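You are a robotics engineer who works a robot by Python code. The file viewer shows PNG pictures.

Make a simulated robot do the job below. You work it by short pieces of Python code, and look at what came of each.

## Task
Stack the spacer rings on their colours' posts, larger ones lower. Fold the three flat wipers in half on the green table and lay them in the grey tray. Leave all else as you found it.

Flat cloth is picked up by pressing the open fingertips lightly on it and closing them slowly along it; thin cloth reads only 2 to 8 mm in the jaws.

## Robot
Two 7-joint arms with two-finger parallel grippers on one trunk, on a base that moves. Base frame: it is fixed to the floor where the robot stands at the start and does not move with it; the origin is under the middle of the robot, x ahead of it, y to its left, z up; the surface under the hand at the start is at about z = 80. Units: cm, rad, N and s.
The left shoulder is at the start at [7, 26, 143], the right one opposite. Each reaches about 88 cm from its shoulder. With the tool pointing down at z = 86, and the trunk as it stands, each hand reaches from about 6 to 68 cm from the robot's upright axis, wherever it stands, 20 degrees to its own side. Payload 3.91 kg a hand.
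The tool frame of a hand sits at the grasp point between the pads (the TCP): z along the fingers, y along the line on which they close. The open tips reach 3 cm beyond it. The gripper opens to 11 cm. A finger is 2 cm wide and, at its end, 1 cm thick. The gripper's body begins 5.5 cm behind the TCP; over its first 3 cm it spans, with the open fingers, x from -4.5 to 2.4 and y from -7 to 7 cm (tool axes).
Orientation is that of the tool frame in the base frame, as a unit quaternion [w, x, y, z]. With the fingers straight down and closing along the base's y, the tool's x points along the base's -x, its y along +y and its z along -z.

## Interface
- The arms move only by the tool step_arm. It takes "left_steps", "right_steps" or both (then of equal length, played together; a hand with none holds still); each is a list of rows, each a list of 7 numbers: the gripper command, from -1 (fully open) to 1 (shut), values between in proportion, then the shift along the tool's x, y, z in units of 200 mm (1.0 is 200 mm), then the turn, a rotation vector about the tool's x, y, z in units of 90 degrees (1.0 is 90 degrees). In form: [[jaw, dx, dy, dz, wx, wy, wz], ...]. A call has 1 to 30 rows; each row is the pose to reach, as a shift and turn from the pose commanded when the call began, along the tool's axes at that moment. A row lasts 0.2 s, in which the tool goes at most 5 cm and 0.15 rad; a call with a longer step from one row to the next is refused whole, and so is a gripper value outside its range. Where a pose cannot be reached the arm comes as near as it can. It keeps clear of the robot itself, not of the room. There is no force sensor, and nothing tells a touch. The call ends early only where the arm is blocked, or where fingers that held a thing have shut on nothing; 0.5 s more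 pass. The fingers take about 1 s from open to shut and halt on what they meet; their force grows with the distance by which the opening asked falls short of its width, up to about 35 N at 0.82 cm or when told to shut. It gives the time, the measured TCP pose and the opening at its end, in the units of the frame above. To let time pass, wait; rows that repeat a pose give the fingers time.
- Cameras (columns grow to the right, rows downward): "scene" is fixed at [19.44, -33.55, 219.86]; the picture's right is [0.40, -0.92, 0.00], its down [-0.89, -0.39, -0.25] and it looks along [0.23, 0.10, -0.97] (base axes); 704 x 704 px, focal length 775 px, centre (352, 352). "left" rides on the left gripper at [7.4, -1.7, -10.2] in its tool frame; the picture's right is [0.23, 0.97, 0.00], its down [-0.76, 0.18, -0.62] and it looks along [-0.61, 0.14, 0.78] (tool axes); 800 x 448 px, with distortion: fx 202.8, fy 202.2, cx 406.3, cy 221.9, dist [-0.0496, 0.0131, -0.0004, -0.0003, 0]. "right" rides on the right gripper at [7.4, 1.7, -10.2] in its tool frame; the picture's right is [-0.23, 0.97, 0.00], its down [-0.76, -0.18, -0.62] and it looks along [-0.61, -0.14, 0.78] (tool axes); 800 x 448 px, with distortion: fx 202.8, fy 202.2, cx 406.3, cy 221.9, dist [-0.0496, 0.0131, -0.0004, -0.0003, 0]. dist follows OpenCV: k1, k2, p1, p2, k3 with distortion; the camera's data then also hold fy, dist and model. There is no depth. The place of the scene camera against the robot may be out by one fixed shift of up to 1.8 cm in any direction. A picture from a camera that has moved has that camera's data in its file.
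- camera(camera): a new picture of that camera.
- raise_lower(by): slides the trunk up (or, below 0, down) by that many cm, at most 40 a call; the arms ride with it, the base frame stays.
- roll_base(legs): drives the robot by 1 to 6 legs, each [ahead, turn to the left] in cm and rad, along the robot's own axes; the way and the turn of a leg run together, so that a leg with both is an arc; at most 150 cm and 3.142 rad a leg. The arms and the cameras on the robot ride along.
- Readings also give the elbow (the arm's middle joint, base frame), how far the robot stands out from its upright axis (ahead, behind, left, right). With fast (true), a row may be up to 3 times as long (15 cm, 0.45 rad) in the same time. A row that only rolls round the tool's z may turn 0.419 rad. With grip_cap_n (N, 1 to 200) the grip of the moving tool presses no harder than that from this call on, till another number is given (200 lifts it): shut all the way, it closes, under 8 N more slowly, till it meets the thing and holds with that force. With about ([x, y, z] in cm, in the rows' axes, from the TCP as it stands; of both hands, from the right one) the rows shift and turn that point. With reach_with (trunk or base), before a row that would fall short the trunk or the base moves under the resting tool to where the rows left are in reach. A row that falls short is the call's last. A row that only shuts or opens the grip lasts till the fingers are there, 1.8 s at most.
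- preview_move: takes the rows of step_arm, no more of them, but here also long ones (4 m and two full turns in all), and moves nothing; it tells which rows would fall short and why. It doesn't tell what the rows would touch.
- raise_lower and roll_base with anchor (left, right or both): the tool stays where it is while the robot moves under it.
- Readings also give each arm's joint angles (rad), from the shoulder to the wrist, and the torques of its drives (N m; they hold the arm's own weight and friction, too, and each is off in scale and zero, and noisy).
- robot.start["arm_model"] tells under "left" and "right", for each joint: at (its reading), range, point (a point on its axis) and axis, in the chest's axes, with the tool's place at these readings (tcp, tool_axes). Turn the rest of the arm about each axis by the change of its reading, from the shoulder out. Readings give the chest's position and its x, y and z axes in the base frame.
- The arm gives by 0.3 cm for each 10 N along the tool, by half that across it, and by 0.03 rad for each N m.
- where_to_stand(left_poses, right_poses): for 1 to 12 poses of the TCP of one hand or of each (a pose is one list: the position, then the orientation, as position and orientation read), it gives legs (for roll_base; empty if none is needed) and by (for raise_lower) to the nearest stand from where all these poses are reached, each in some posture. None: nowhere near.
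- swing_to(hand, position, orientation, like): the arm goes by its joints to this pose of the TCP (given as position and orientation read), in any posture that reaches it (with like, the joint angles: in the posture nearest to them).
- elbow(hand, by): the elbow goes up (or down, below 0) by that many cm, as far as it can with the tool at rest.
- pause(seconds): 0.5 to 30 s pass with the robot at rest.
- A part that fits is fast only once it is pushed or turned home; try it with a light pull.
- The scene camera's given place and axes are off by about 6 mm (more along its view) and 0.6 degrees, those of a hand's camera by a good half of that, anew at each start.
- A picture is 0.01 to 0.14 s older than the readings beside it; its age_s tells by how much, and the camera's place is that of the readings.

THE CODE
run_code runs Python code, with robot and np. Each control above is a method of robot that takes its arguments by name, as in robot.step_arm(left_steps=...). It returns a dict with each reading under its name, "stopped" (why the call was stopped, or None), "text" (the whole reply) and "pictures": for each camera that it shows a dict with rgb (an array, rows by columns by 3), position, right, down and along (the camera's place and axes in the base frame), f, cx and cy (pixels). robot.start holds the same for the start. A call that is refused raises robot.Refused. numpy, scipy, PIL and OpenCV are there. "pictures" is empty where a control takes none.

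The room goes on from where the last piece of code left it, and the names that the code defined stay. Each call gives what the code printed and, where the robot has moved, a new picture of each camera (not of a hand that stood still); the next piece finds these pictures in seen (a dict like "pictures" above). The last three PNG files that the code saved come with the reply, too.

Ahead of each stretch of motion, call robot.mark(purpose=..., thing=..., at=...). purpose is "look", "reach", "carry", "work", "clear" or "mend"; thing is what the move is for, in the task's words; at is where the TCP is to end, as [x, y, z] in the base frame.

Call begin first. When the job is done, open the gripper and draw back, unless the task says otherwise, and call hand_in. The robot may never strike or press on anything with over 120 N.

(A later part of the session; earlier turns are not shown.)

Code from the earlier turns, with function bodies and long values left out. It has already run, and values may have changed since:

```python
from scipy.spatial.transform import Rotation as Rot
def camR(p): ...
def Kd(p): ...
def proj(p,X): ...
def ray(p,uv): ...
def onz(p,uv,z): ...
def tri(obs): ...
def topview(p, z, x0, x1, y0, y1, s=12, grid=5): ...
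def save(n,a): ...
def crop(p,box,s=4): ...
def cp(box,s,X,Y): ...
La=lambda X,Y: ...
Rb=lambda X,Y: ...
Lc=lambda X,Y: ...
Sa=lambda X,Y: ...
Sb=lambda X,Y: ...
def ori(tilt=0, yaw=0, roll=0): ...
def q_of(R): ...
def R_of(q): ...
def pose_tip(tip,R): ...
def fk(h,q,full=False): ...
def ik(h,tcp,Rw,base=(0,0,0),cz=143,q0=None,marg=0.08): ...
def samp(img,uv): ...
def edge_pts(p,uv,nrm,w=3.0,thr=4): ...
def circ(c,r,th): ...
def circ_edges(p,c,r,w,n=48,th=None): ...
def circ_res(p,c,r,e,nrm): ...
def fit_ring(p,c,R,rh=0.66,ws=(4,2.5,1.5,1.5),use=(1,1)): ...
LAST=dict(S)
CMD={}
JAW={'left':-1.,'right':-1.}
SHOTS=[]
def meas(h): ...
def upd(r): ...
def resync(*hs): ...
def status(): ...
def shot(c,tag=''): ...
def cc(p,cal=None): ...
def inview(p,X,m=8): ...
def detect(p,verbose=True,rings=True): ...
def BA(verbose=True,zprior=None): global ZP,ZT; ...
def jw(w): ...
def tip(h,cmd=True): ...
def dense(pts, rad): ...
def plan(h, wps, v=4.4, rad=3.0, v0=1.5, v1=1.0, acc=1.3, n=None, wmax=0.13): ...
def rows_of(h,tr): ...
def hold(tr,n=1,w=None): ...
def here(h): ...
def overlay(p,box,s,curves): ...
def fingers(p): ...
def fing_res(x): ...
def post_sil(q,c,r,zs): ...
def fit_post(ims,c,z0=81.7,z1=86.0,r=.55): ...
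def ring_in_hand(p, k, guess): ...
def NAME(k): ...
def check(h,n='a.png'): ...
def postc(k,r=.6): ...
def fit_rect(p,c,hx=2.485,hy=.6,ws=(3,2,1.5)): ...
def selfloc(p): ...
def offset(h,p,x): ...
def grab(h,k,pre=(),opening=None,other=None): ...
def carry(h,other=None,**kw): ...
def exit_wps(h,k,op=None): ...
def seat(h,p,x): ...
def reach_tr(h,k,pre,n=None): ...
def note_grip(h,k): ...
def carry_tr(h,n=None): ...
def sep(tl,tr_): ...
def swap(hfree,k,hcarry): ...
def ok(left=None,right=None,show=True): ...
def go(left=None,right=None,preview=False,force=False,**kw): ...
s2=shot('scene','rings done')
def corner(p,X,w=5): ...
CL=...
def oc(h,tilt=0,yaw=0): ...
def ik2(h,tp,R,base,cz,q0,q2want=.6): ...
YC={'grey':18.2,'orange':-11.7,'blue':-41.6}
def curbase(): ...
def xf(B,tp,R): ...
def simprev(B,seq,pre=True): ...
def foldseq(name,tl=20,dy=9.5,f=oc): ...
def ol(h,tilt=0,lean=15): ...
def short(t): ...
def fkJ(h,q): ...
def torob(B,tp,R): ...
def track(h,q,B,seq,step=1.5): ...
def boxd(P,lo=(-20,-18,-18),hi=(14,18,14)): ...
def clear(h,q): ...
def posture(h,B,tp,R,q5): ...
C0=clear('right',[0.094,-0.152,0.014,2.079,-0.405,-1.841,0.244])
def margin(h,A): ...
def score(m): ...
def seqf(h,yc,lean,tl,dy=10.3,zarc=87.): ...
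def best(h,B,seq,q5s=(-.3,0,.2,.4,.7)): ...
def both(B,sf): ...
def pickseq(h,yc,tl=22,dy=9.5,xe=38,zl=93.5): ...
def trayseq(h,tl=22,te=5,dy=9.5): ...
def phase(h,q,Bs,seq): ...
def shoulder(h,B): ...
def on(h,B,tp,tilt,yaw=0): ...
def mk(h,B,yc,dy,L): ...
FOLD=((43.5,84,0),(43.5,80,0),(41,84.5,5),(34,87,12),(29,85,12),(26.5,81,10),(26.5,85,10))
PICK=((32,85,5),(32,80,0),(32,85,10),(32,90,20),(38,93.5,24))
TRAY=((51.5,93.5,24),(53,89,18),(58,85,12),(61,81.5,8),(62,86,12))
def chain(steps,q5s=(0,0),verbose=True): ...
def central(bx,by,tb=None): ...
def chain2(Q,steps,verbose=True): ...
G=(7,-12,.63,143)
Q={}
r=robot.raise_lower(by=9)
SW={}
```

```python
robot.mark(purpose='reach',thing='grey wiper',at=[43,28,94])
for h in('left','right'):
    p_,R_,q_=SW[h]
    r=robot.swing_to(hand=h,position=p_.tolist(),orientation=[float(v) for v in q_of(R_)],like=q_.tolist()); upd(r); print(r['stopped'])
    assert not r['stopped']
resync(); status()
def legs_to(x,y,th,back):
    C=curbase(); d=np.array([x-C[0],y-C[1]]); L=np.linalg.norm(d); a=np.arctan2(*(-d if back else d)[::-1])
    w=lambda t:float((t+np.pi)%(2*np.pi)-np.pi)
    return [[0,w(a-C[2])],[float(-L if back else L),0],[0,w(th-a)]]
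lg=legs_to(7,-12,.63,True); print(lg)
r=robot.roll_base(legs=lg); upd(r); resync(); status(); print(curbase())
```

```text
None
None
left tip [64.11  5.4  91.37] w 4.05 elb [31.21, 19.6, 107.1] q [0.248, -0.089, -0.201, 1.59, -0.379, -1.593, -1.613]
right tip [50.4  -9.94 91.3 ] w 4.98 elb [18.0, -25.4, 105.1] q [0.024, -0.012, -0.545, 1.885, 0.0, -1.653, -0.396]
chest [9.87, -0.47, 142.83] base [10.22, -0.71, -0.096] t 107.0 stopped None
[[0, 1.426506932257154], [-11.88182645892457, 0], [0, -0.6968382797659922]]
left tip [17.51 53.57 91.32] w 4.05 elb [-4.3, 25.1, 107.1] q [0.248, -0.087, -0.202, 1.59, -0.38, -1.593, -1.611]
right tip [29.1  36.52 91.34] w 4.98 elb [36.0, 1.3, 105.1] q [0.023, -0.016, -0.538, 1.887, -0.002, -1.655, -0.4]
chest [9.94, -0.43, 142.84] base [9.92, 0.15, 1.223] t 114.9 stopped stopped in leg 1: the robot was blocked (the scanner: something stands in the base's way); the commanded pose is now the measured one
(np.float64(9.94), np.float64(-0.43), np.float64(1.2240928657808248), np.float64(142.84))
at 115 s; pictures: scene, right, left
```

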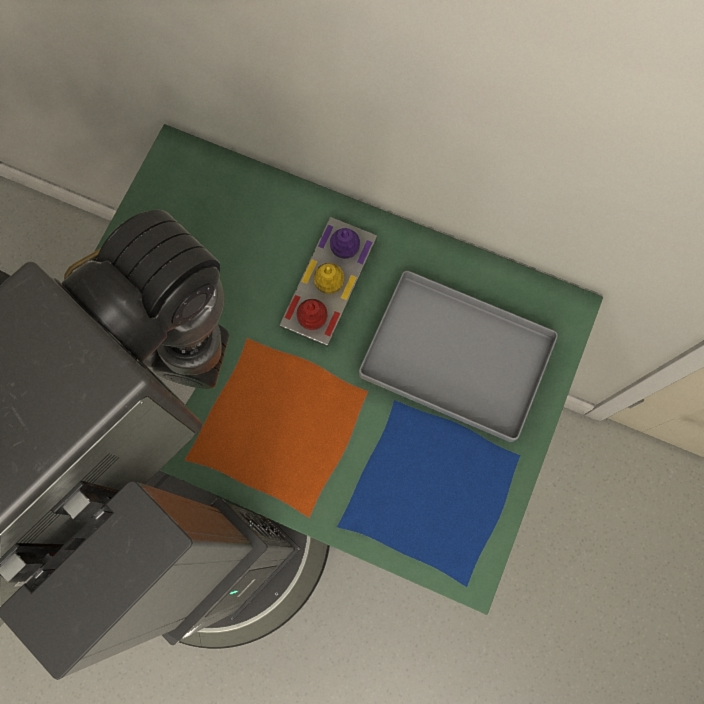

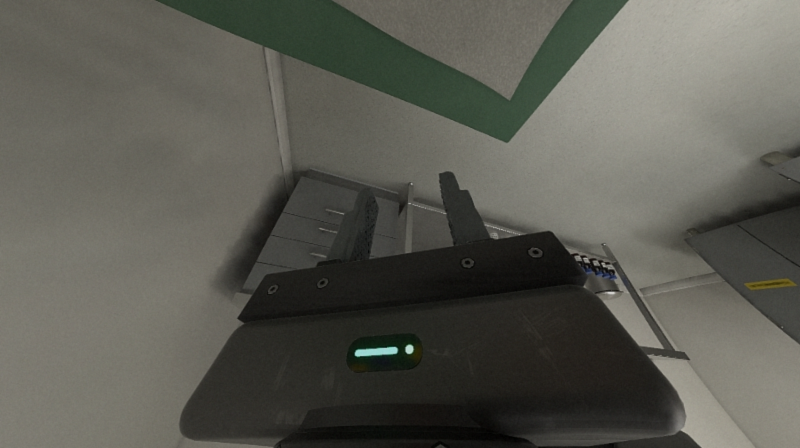

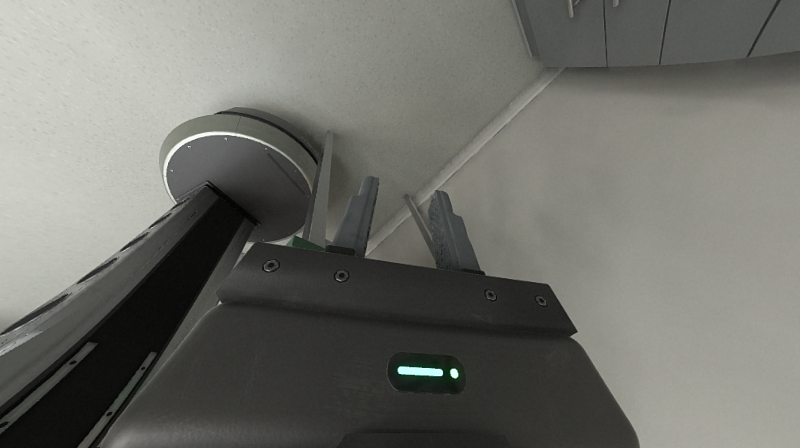

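```python
s3=shot('scene','turn'); l4=shot('left','turn')
save('a.png',crop(s3,(0,420,350,704),4))
C=curbase(); Rz=Rot.from_euler('z',-C[2]).as_matrix(); rf=lambda X:np.round(Rz@(X-[C[0],C[1],0]),1)
for z in(150,160,170):
    print(z,[rf(onz(cc(s3),uv,z)[0]) for uv in((132,483),(191,542),(57,677))])
for z in(25,30,35):
    print(z,[rf(onz(cc(s3),uv,z)[0]) for uv in((292,547),(249,548),(178,641))],[rf(onz(cc(l4),uv,z)[0]) for uv in((207,181),(259,222))])
print('legs',onz(cc(l4),(330,131),0),onz(cc(l4),(407,196),0))
detect(s3)
d=np.abs(s3['rgb'].astype(int)-s2['rgb'].astype(int)).sum(2); print(d[380:600,480:620].mean())
save('b.png',topview(cc(s3),80,15,85,-62,38,s=12))
```

```text
150 [array([ -9.3, -10.2, 150. ]), array([-16.9, -10.4, 150. ]), array([-16.8,   5.2, 150. ])]
160 [array([-11.9, -11.6, 160. ]), array([-18.4, -11.7, 160. ]), array([-18.4,   1.6, 160. ])]
170 [array([-14.5, -12.9, 170. ]), array([-20., -13., 170.]), array([-19.9,  -1.9, 170. ])]
25 [array([-16.8, -10.1,  25. ]), array([-9.3, -2.7, 25. ]), array([-12.5,  24. ,  25. ])] [array([-5.6, 11.7, 25. ]), array([ -5.1, -10.2,  25. ])]
30 [array([-17. , -10.4,  30. ]), array([-9.8, -3.1, 30. ]), array([-12.9,  22.9,  30. ])] [array([-1.9, 12.2, 30. ]), array([-1.4, -8.3, 30. ])]
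35 [array([-17.3, -10.6,  35. ]), array([-10.3,  -3.5,  35. ]), array([-13.2,  21.8,  35. ])] [array([ 1.9, 12.7, 35. ]), array([ 2.3, -6.4, 35. ])]
legs [[20.46  34.941  0.   ]] [[74.84  34.738  0.   ]]
scene turn Rl(-0.01,+0.03) Rr(-0.01,-0.03) Yl(+0.01,-0.03) Yr(-0.01,+0.03) Pl(-0.00,+0.02) Pr(-0.01,-0.01)
4.795032467532468
at 115 s; pictures: a.png, b.png
```

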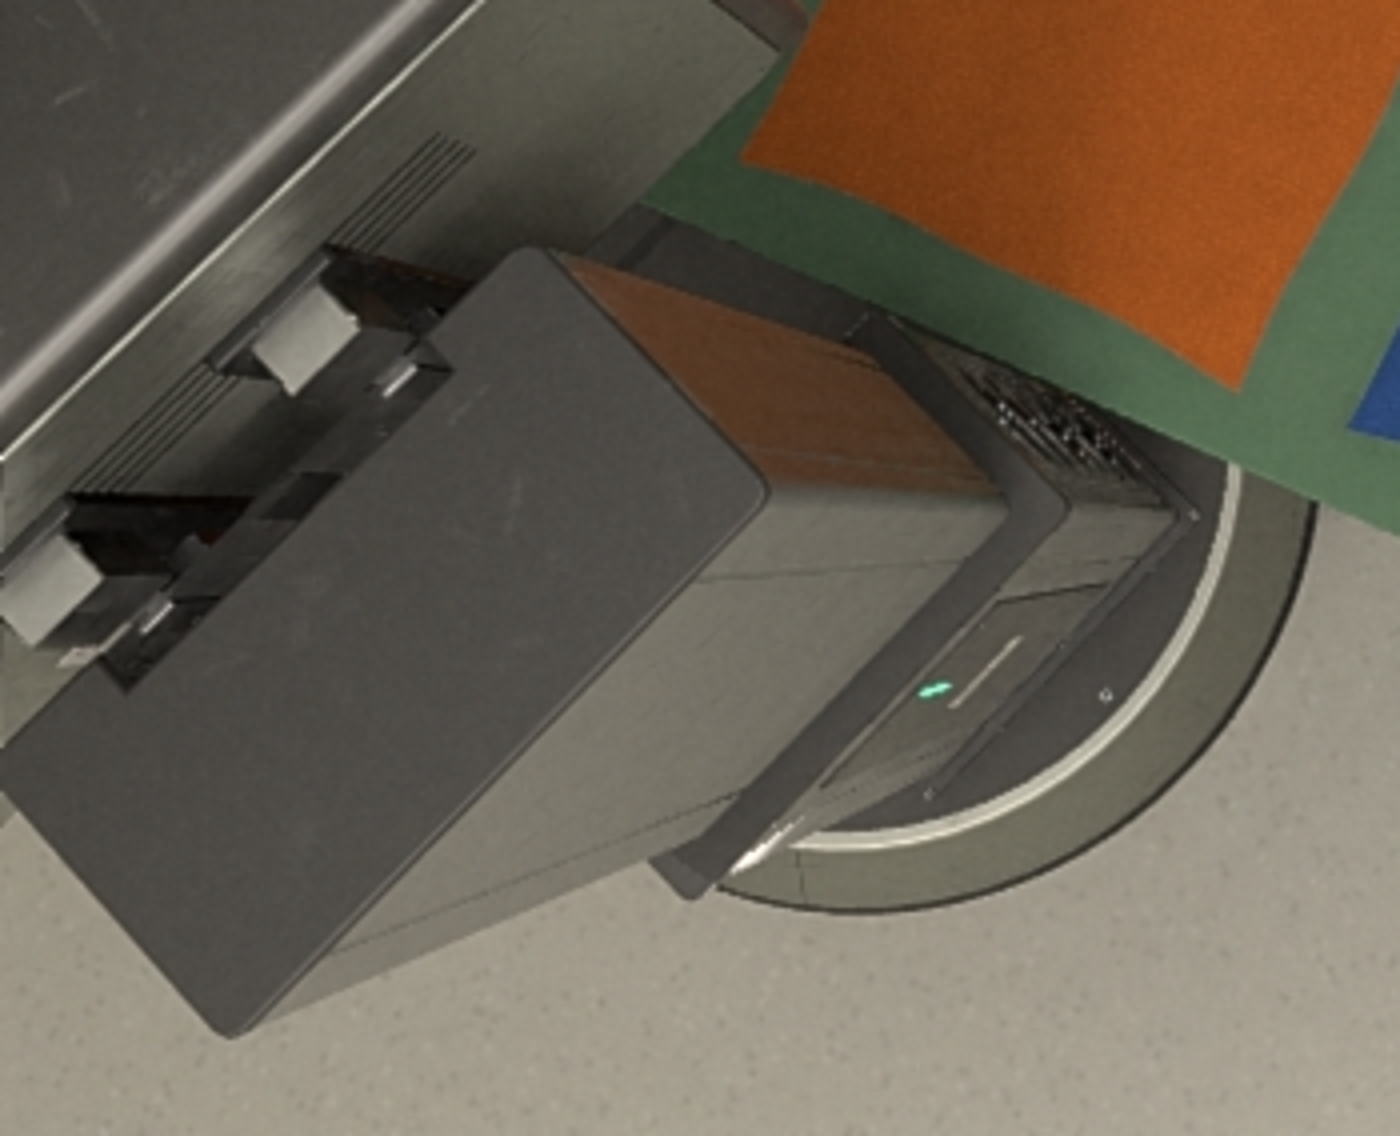

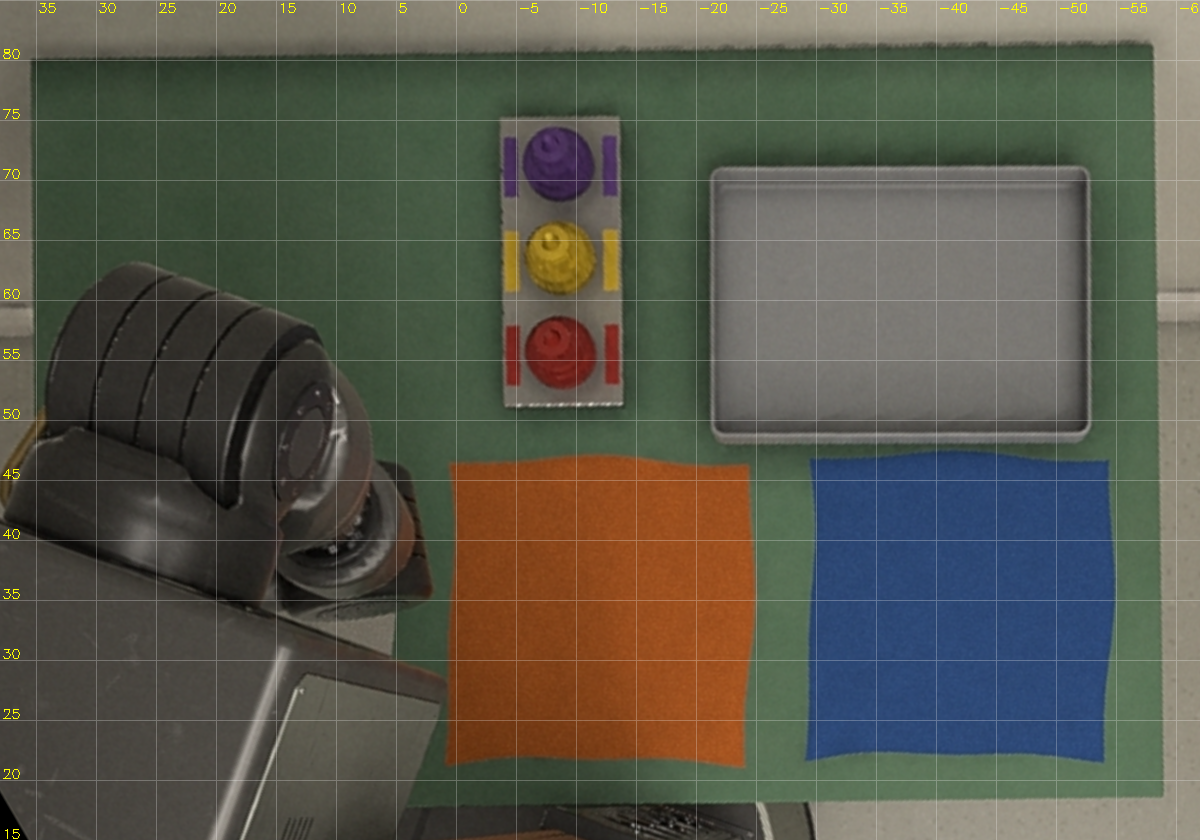

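```python
Qn={h:np.array(LAST[h+'_joint angles']) for h in('left','right')}
chain2(Qn,central(5.8,-12,(13,-18)))
robot.mark(purpose='reach',thing='grey wiper',at=[42,28,94])
r=robot.roll_base(legs=[[-12.3,0],[0,.62-curbase()[2]]]); upd(r); resync(); status(); print(curbase())
```

```text
fold grey [  5.8  -12.     0.61 143.  ] score 0.3 [[0.74, 0.2, 0.0, 0.15], [0.28, 0.21, 0.0, 0.09]] q5 [-0.49, 0.12]
   fold orange [  5.8  -12.     0.01 143.  ] score 1.6 [[1.85, 0.12, 0.0, 0.09], [1.6, 0.12, 0.0, 0.09]] q5 [-0.1, -0.22]
   fold blue [  5.8 -12.   -0.6 143. ] score 0.3 [[0.25, 0.15, 0.0, 0.09], [0.61, 0.15, 0.0, 0.15]] q5 [0.23, -0.67]
   pick blue [  5.8  -12.    -0.76 143.  ] score 1.3 [[2.26, 0.09, 0.0, 0.11], [1.32, 0.23, 0.0, 0.13]] q5 [0.25, -0.62]
   tray blue [ 13.  -18.   -0.4 143. ] score 0.8 [[1.14, 0.1, 0.0, 0.12], [1.13, 0.23, 0.0, 0.18]] q5 [0.05, -0.41]
   pick orange [  5.8  -12.     0.01 143.  ] score -0.4 [[1.61, -0.02, 0.0, 0.1], [0.96, -0.02, 0.0, 0.1]] q5 [-0.05, -0.26]
   tray orange [ 13.   -18.    -0.28 143.  ] score -0.0 [[0.0, 0.02, 0.0, 0.13], [1.65, 0.0, 0.0, 0.16]] q5 [-0.04, -0.25]
   pick grey [  5.8  -12.     0.68 143.  ] score 0.3 [[0.26, 0.2, 0.0, 0.13], [0.71, 0.15, 0.0, 0.12]] q5 [-0.59, 0.37]
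   tray grey [ 13.   -18.    -0.32 143.  ] score 0.5 [[0.61, 0.2, 0.0, 0.13], [0.65, 0.15, 0.0, 0.16]] q5 [-0.18, -0.03]
left tip [42.5  28.26 91.3 ] w 4.05 elb [8.4, 17.1, 107.1] q [0.248, -0.087, -0.201, 1.59, -0.38, -1.593, -1.611]
right tip [42.47  7.64 91.32] w 4.98 elb [28.2, -25.3, 105.1] q [0.023, -0.016, -0.538, 1.887, -0.002, -1.655, -0.4]
chest [5.7, -11.96, 142.84] base [5.64, -11.86, 0.619] t 118.0 stopped None
(np.float64(5.7), np.float64(-11.96), np.float64(0.6219001482364601), np.float64(142.84))
at 118 s; pictures: scene, right, left
```

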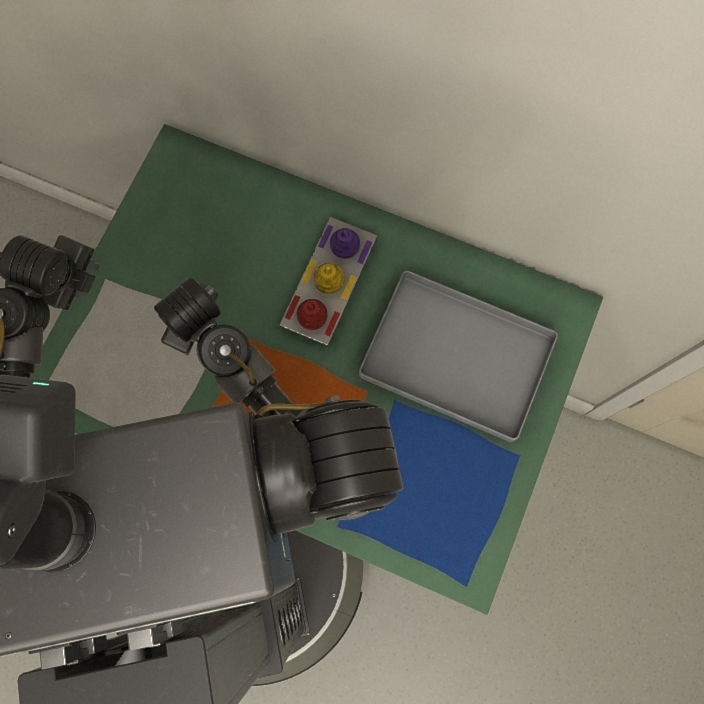

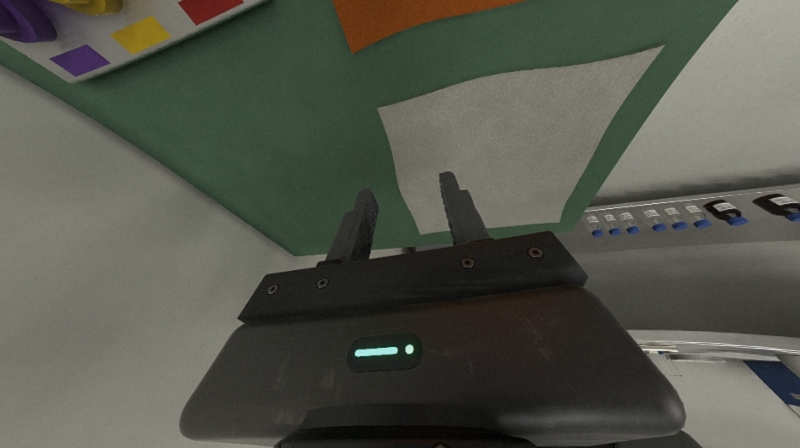

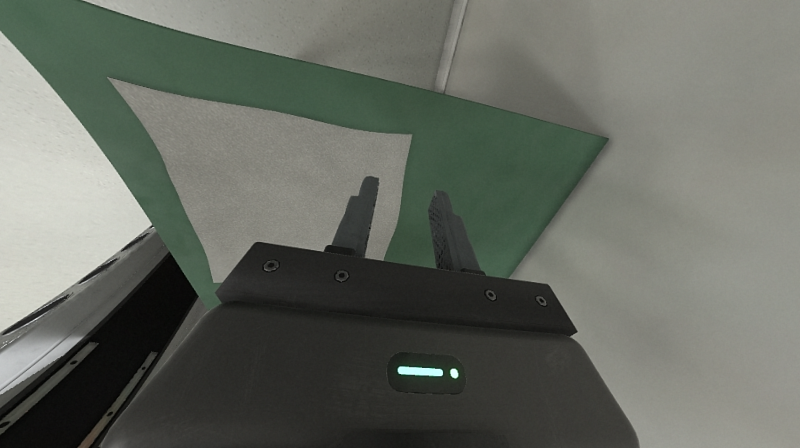

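```python
lg_=shot('left','hovgrey'); rg_=shot('right','hovgrey')
for p_,nm in((lg_,'FL'),(lg_,'NL'),(rg_,'FR'),(rg_,'NR'),(rg_,'NL')):
    X=np.r_[CL['grey'][nm],80.]; print(p_['cam'],nm,onz(cc(p_),corner(p_,X,5),80.)[0],X)
B=curbase(); HS=('left','right'); SG={'left':1,'right':-1}
def pinch_pts(name,dy=10.3,back=2.8):
    c=CL[name]; L=np.array(c['FL']);Rr=np.array(c['FR']); u=(L-Rr)/np.linalg.norm(L-Rr); m=(L+Rr)/2
    return {h:m+SG[h]*dy*u-[back,0] for h in HS}
PP=pinch_pts('grey'); print(PP)
def longprev(L,PP):
    T={h:[(np.r_[PP[h][0]+dx,PP[h][1],z]-3*on(h,B,(PP[h][0]+dx,PP[h][1]),t)[:,2],on(h,B,(PP[h][0]+dx,PP[h][1]),t),JAW[h]) for dx,z,t in L] for h in HS}
    return ok(T['left'],T['right'])
print(longprev([(0,84,0),(0,79.9,0),(-2.2,79.9,0),(-3,84,5),(-9,87,12),(-14,85,15),(-16.5,81.5,15),(-17,86,12)],PP))
ZC=79.9
T={h:plan(h,[(np.r_[PP[h],83],oc(h),4.4),(np.r_[PP[h],ZC],oc(h),4.4)],v1=.35,rad=1.5,n=7) for h in HS}
robot.mark(purpose='reach',thing='grey wiper',at=[*PP['left'],ZC+3])
tq0={h:np.array(LAST[h+'_joint torques']) for h in HS}
go(T['left'],T['right'],grip_cap_n=200)
for h in HS: print(LAST[h+'_joint torques'],tq0[h])
```

```text
left FL [45.732 30.584 80.   ] [46.02 30.5  80.  ]
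left NL [20.9 30.9 80. ] [20.9 30.9 80. ]
right FR [45.873  5.703 80.   ] [45.92  5.58 80.  ]
right NR [20.61  6.07 80.  ] [20.7  6.  80. ]
right NL [20.732 31.058 80.   ] [20.9 30.9 80. ]
{'left': array([43.211, 28.34 ]), 'right': array([43.129,  7.74 ])}
True
left 7 rows tip [43.16 28.3  80.18] err [-0.05 -0.04  0.28] rot [ 0.004 -0.001 -0.003] w 4.34 elb z 110.4 chest 142.87 t 119.6
right 7 rows tip [43.14  7.72 80.11] err [ 0.01 -0.02  0.21] rot [ 0.001 -0.004 -0.001] w 4.38 elb z 106.1 chest 142.87 t 119.6
[22.89, -3.09, -0.41, 3.31, -0.03, -0.13, -0.05] [21.51 -4.53 -0.44  4.65  0.1   0.31  0.  ]
[8.79, -6.65, 0.63, 5.5, -0.02, -0.13, -0.11] [ 8.24 -4.34  0.67  7.66  0.04  0.17 -0.07]
at 120 s; pictures: scene, right, left
```

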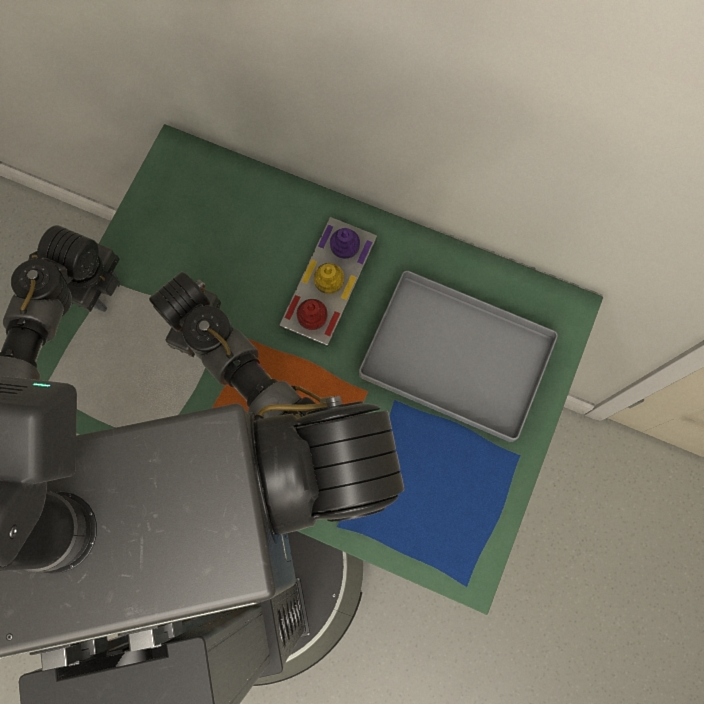

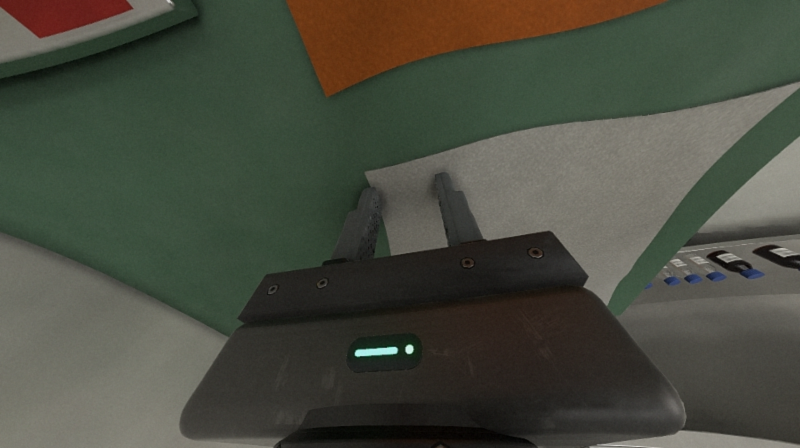

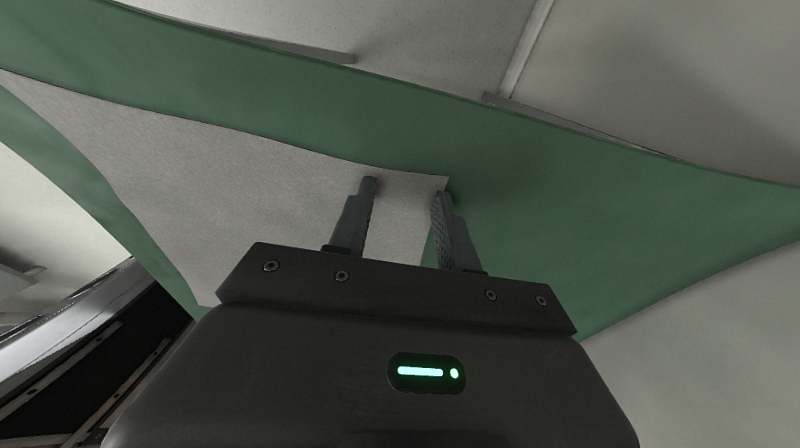

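```python
def close_tr(h,w0,frac=1.0,n=6,wl=1.3,dz=0.):
    a=tip(h); R=CMD[h][1]; out=[]
    for w in list(np.linspace(w0,wl,n+1)[1:])+[0,0]:
        s=(w0-max(w,.4))/2*frac
        out.append((a+[-s,0,dz]-3*R[:,2],R,jw(w)))
    return out
robot.mark(purpose='work',thing='grey wiper',at=[PP['left'][0]-2,PP['left'][1],ZC+3])
go(close_tr('left',4.4),close_tr('right',4.4))
def look(box=(250,80,560,280),s=3):
    a=shot('left');b=shot('right'); save('a.png',np.vstack([crop(a,box,s),crop(b,box,s)])); return a,b
look()
```

```text
left 8 rows tip [41.55 28.28 80.18] err [ 0.34 -0.06  0.28] rot [ 0.001 -0.01  -0.003] w 0.24 elb z 109.3 chest 142.84 t 121.4
right 8 rows tip [41.31  7.76 80.11] err [0.18 0.02 0.21] rot [ 0.003 -0.     0.003] w 0.0 elb z 105.9 chest 142.84 t 121.4
at 121 s; pictures: scene, right, left, a.png
```

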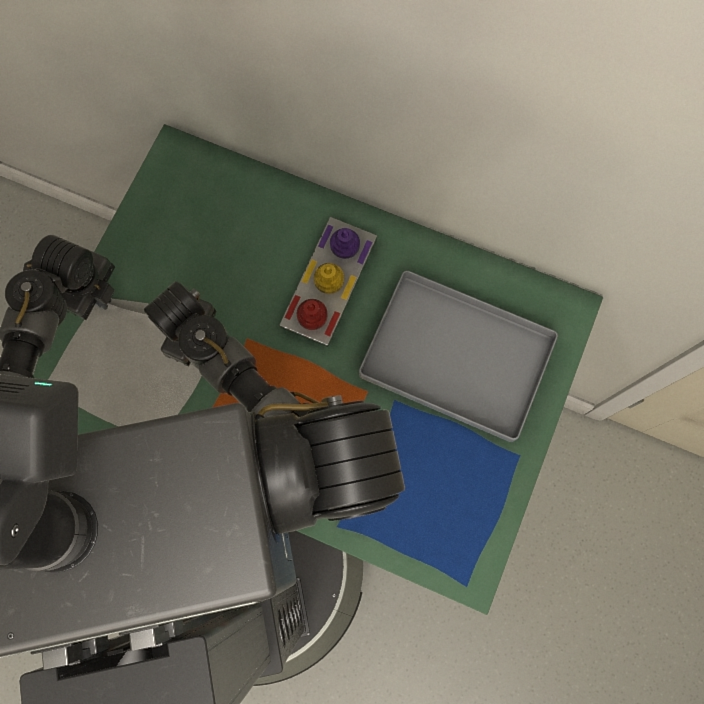

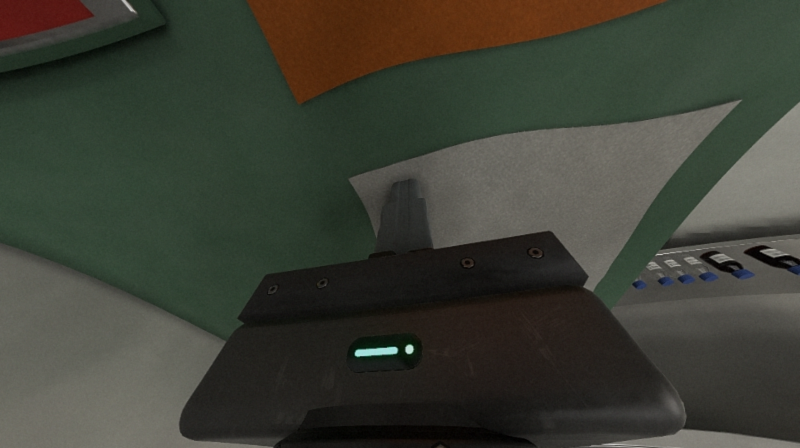

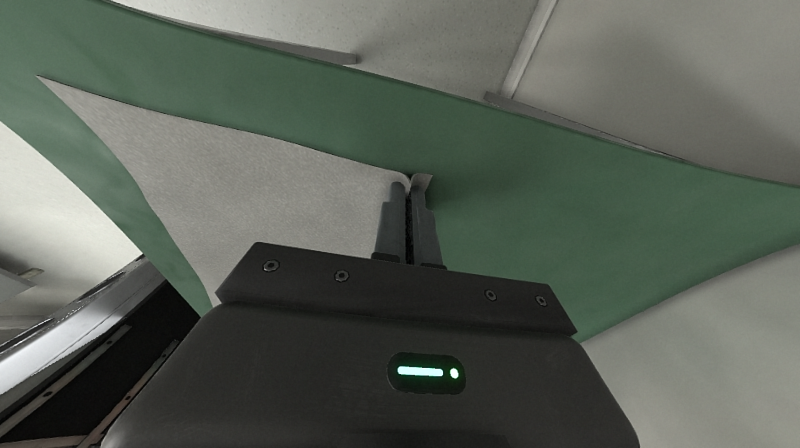

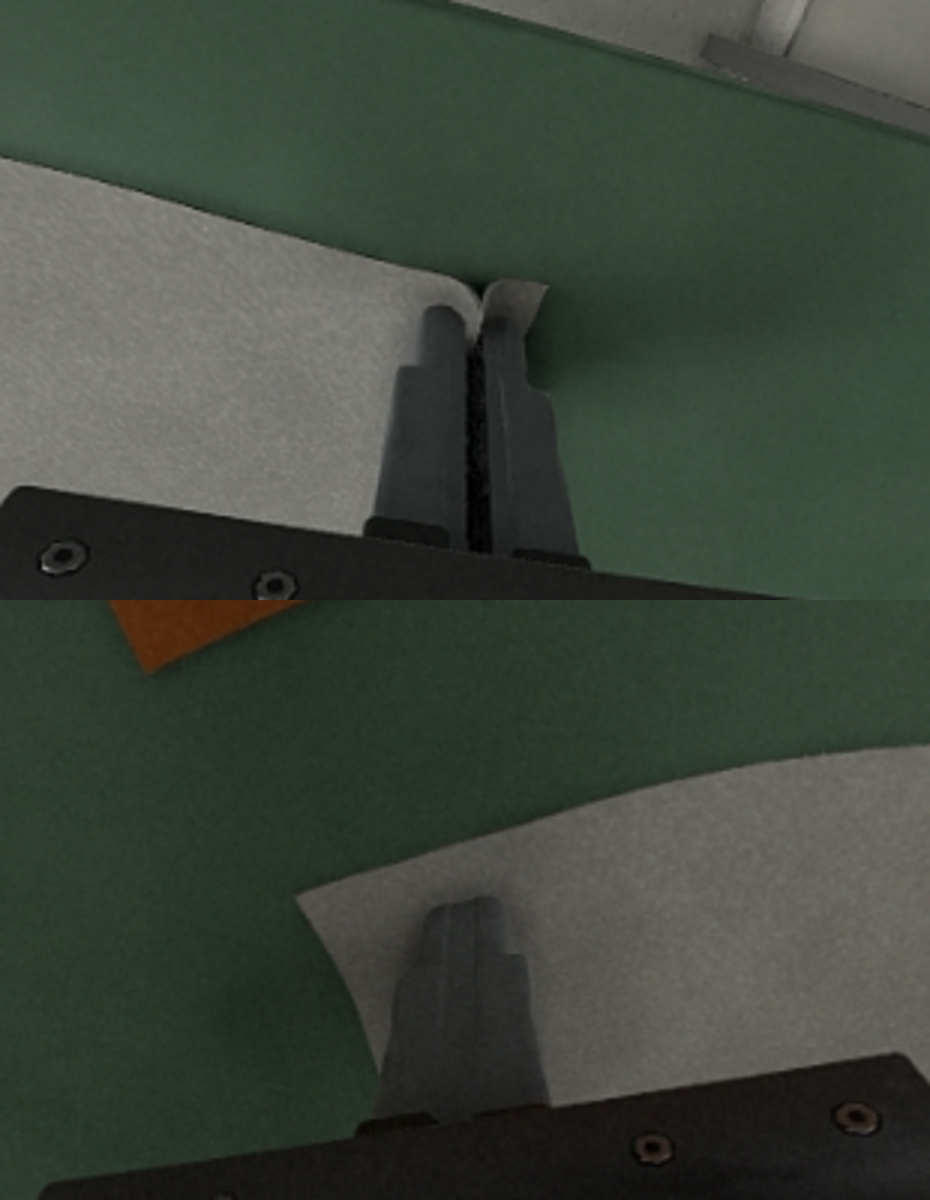

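```python
a,b=SHOTS[-2],SHOTS[-1]; s=shot('scene')
save('a.png',np.hstack([topview(cc(b),80,15,52,0,36,s=20),topview(cc(a),80,15,52,0,36,s=20)]))
save('b.png',topview(cc(s),80,15,52,0,36,s=24))
for h in HS: print(LAST[h+'_joint torques'])
```

```text
[16.9, -0.41, 0.93, 2.69, 0.02, -1.41, -0.07]
[6.98, -6.37, 0.01, 5.36, -0.07, -0.38, -0.12]
at 121 s; pictures: a.png, b.png
```

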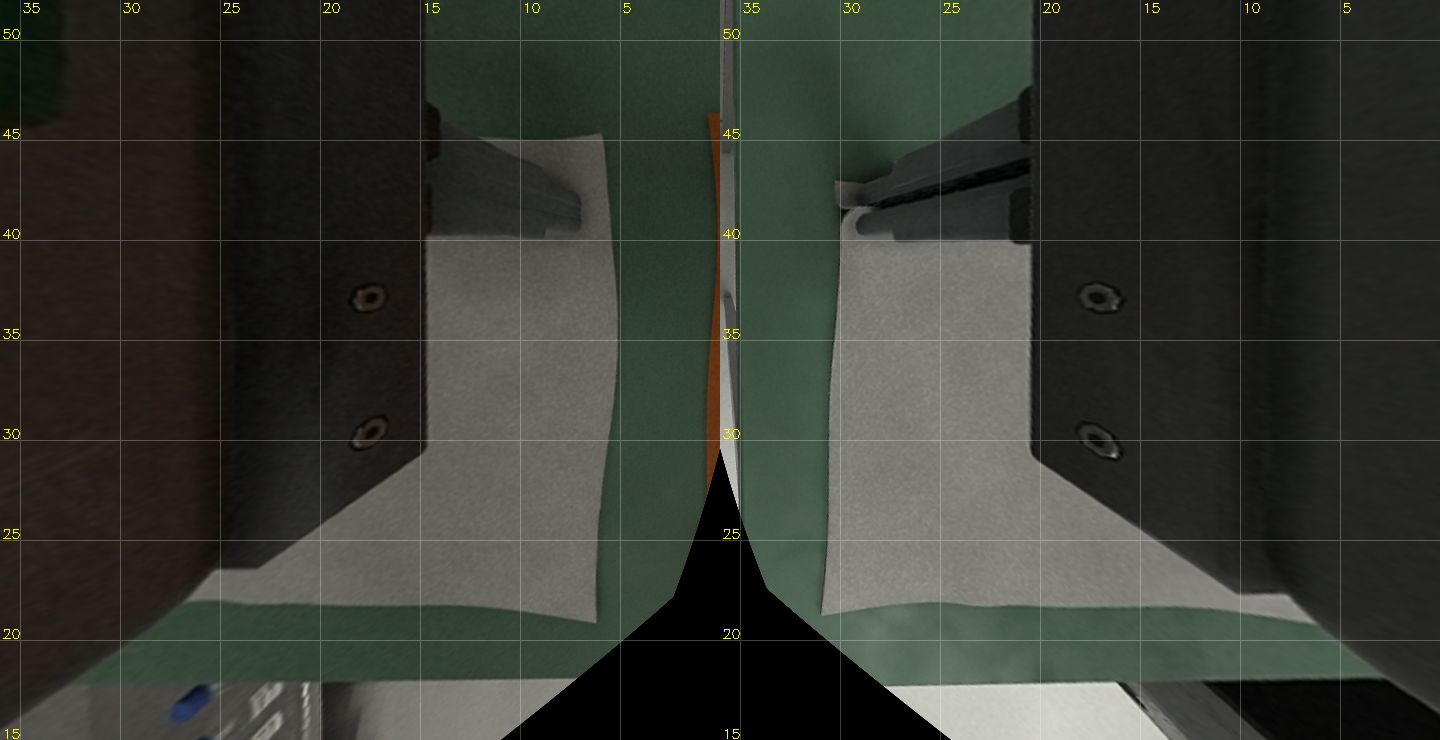

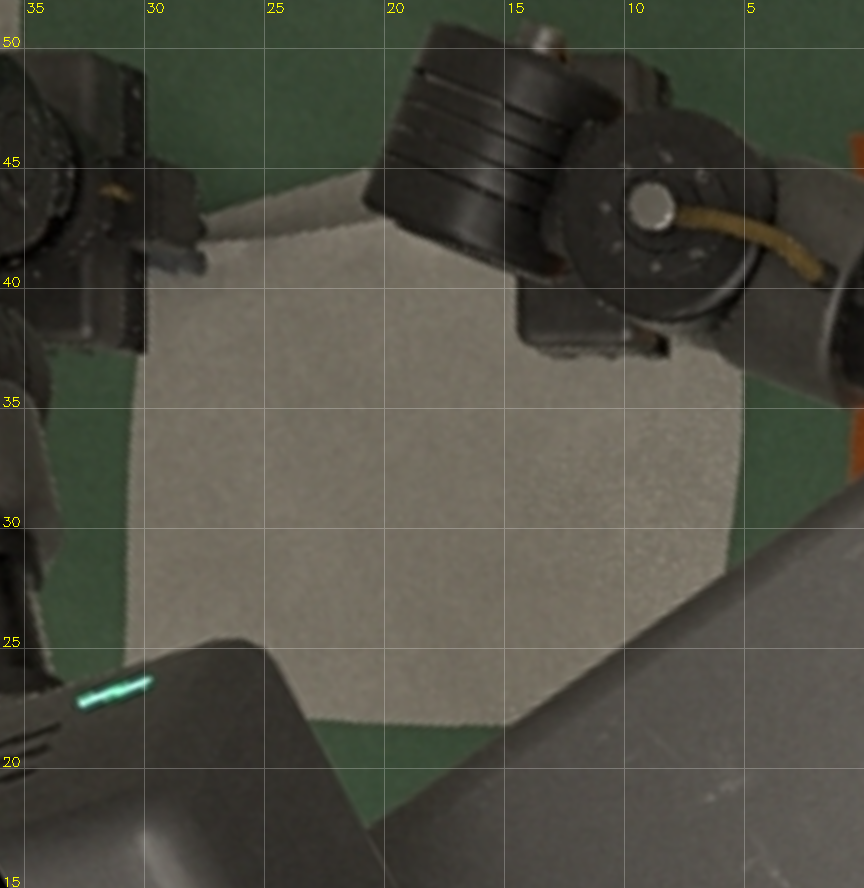

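```python
Rr=oc('right',-.5)
robot.mark(purpose='mend',thing='grey wiper',at=[41,7.9,82.8])
a=tip('right'); c=np.array([42.1,7.9,0]); P_=lambda p,w:(np.array(p)-3*Rr[:,2],Rr,jw(w))
t=[P_(a+[0,0,1.],0),P_(a+[.4,.1,1.6],2.5),P_(c+[0,0,81.5],4.6),P_(c+[0,0,81.],4.6),P_(c+[0,0,80.3],4.6),P_(c+[0,0,79.8],4.6),P_(c+[0,0,79.8],4.6)]
go(right=t)
go(right=close_tr('right',4.6,frac=.5))
look(); print(LAST['right_joint torques'])
```

```text
right 7 rows tip [42.08  7.84 80.1 ] err [-0.02 -0.06  0.3 ] rot [ 0.001 -0.004  0.003] w 4.61 elb z 106.1 chest 142.86 t 122.9
right 8 rows tip [41.28  7.95 80.1 ] err [0.23 0.05 0.3 ] rot [ 0.003 -0.009 -0.   ] w 0.22 elb z 106.0 chest 142.84 t 125.0
[5.14, -7.67, -0.34, 4.0, -0.31, -0.28, -0.16]
at 125 s; pictures: scene, a.png
```

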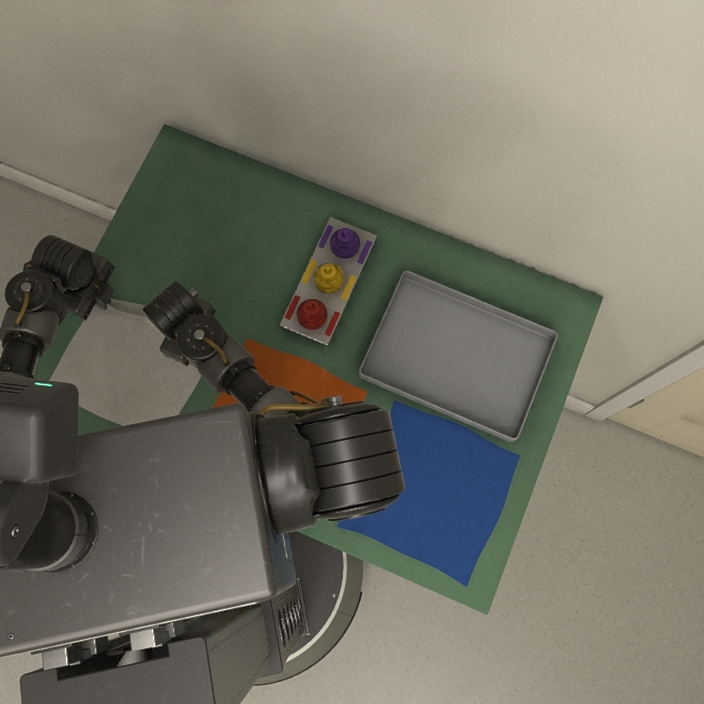

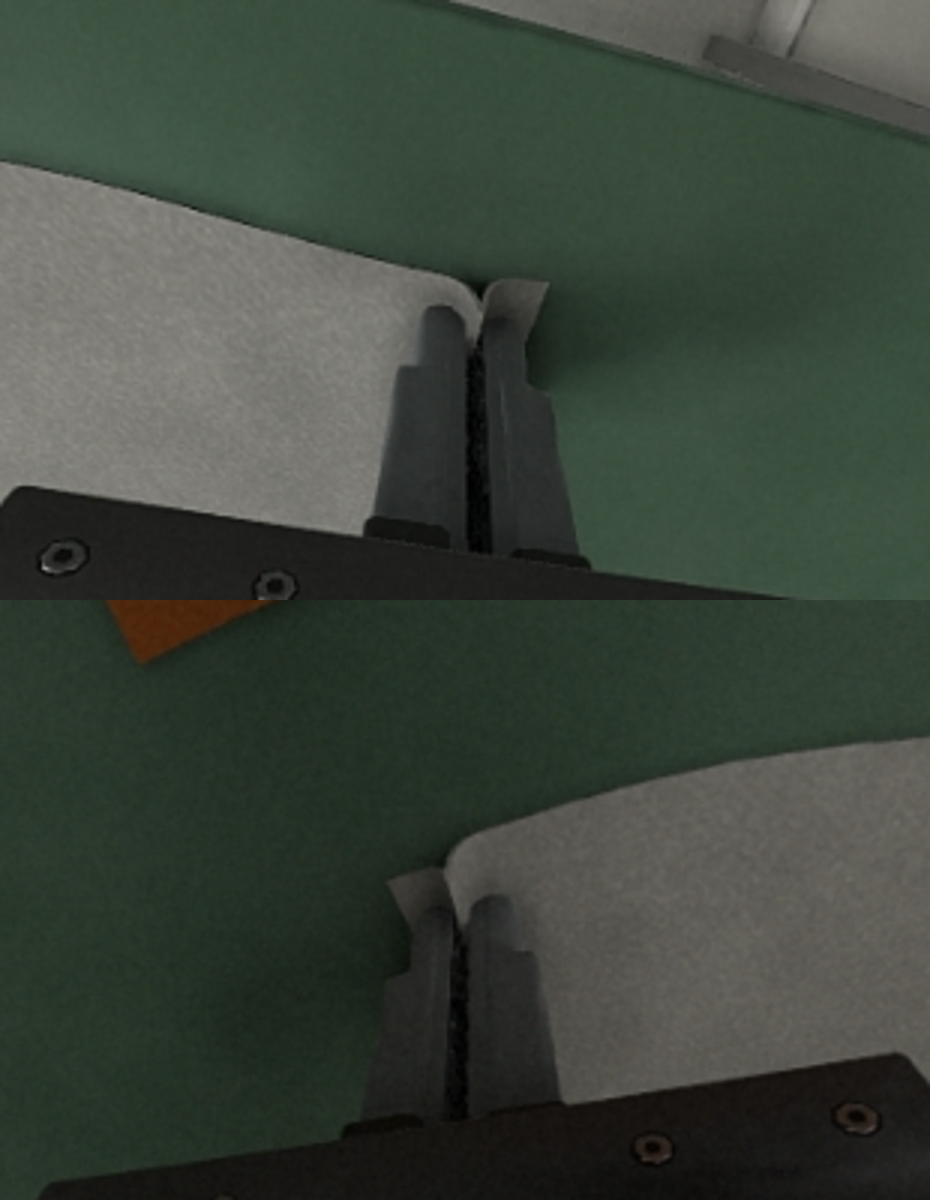

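```python
a,b=SHOTS[-2],SHOTS[-1]
save('c.png',np.hstack([topview(cc(a),80,17,47,18,36,s=24,grid=1),topview(cc(b),80,17,47,0,18,s=24,grid=1)]))
print(onz(cc(a),corner(a,(21.3,30.9,80),5),80),onz(cc(b),corner(b,(21.4,6.1,80),7),80))
def arc_tr(h,xend,zend=81.6,H=8.,tl=12,n=12):
    a=tip(h); B=curbase(); xc=(a[0]+xend)/2; ra=(a[0]-xend)/2; out=[]
    for s in np.linspace(0,1,n+1)[1:]:
        u=s+.5*np.sin(2*np.pi*s)/(-2*np.pi); th=np.pi*u
        lin=.25
        p=np.array([xc+ra*((1-lin)*np.cos(th)+lin*(1-2*u)),a[1],80.1+(zend-80.1)*u+(H-(zend-80.1)/2)*np.sin(th)])
        R=on(h,B,p,tl*min(1,u*1.8)); out.append((p-3*R[:,2],R,1.))
    return out
T={h:arc_tr(h,26.4) for h in HS}; print(np.round([t[0]+3*t[1][:,2] for t in T['left']],1)); print(ok(T['left'],T['right']))
```

```text
[[21.3 30.9 80. ]] [[21.525  5.828 80.   ]]
[[41.  28.3 81.2]
 [40.6 28.3 82.4]
 [39.8 28.3 84.1]
 [38.4 28.3 85.9]
 [36.4 28.3 87.4]
 [33.8 28.3 88.1]
 [31.3 28.3 87.7]
 [29.2 28.3 86.6]
 [27.8 28.3 85. ]
 [27.  28.3 83.6]
 [26.6 28.3 82.5]
 [26.4 28.3 81.6]]
True
at 125 s; pictures: scene, c.png
```

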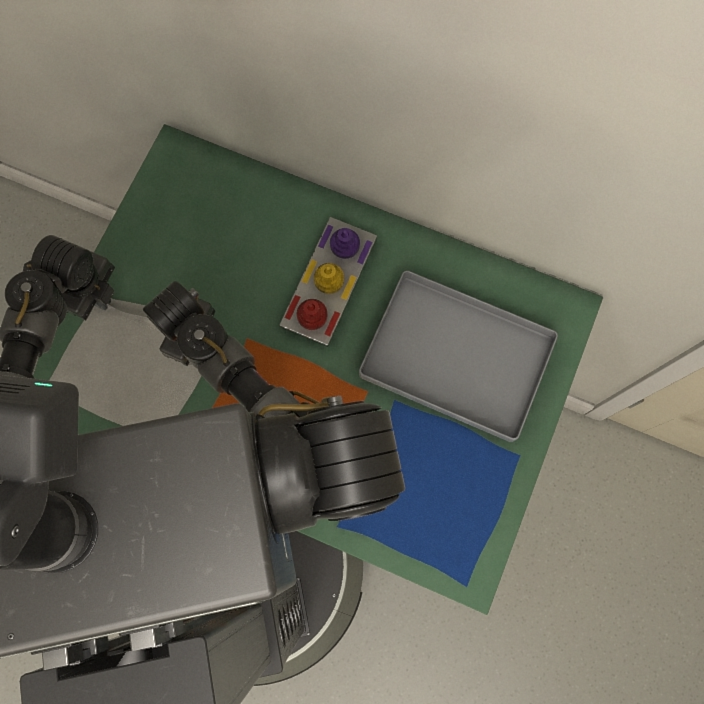

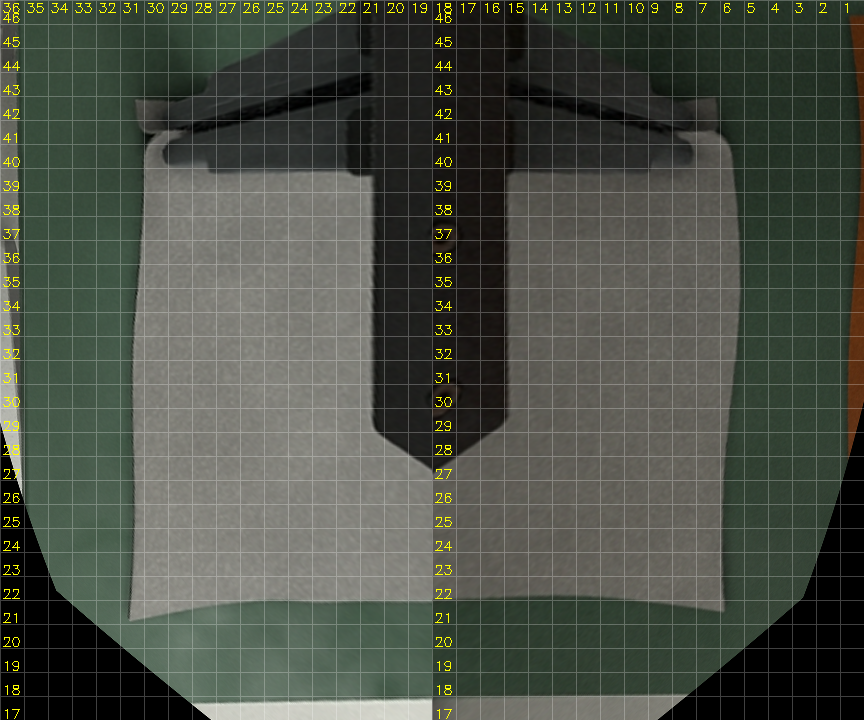

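```python
T={h:arc_tr(h,26.6) for h in HS}
robot.mark(purpose='work',thing='grey wiper',at=T['left'][-1][0].tolist())
go(T['left'],T['right']); a,b=look((200,60,620,280),3); status()
```

```text
left 12 rows tip [26.52 28.23 81.59] err [-0.08 -0.11 -0.01] rot [ 0.002  0.003 -0.001] w 0.24 elb z 104.9 chest 142.79 t 128.0
right 12 rows tip [26.58  7.8  81.65] err [-0.02 -0.1   0.05] rot [ 0.002 -0.004  0.002] w 0.22 elb z 104.9 chest 142.79 t 128.0
left tip [26.52 28.23 81.59] w 0.24 elb [-6.0, 15.1, 104.9] q [-0.099, 0.087, -0.147, 1.731, -0.408, -1.398, -1.623]
right tip [26.58  7.8  81.65] w 0.22 elb [26.4, -27.8, 104.9] q [-0.031, 0.037, -0.962, 1.665, 0.07, -1.405, -0.061]
chest [5.73, -12.1, 142.79] base [5.64, -11.86, 0.62] t 128.0 stopped None
at 128 s; pictures: scene, right, left, a.png
```

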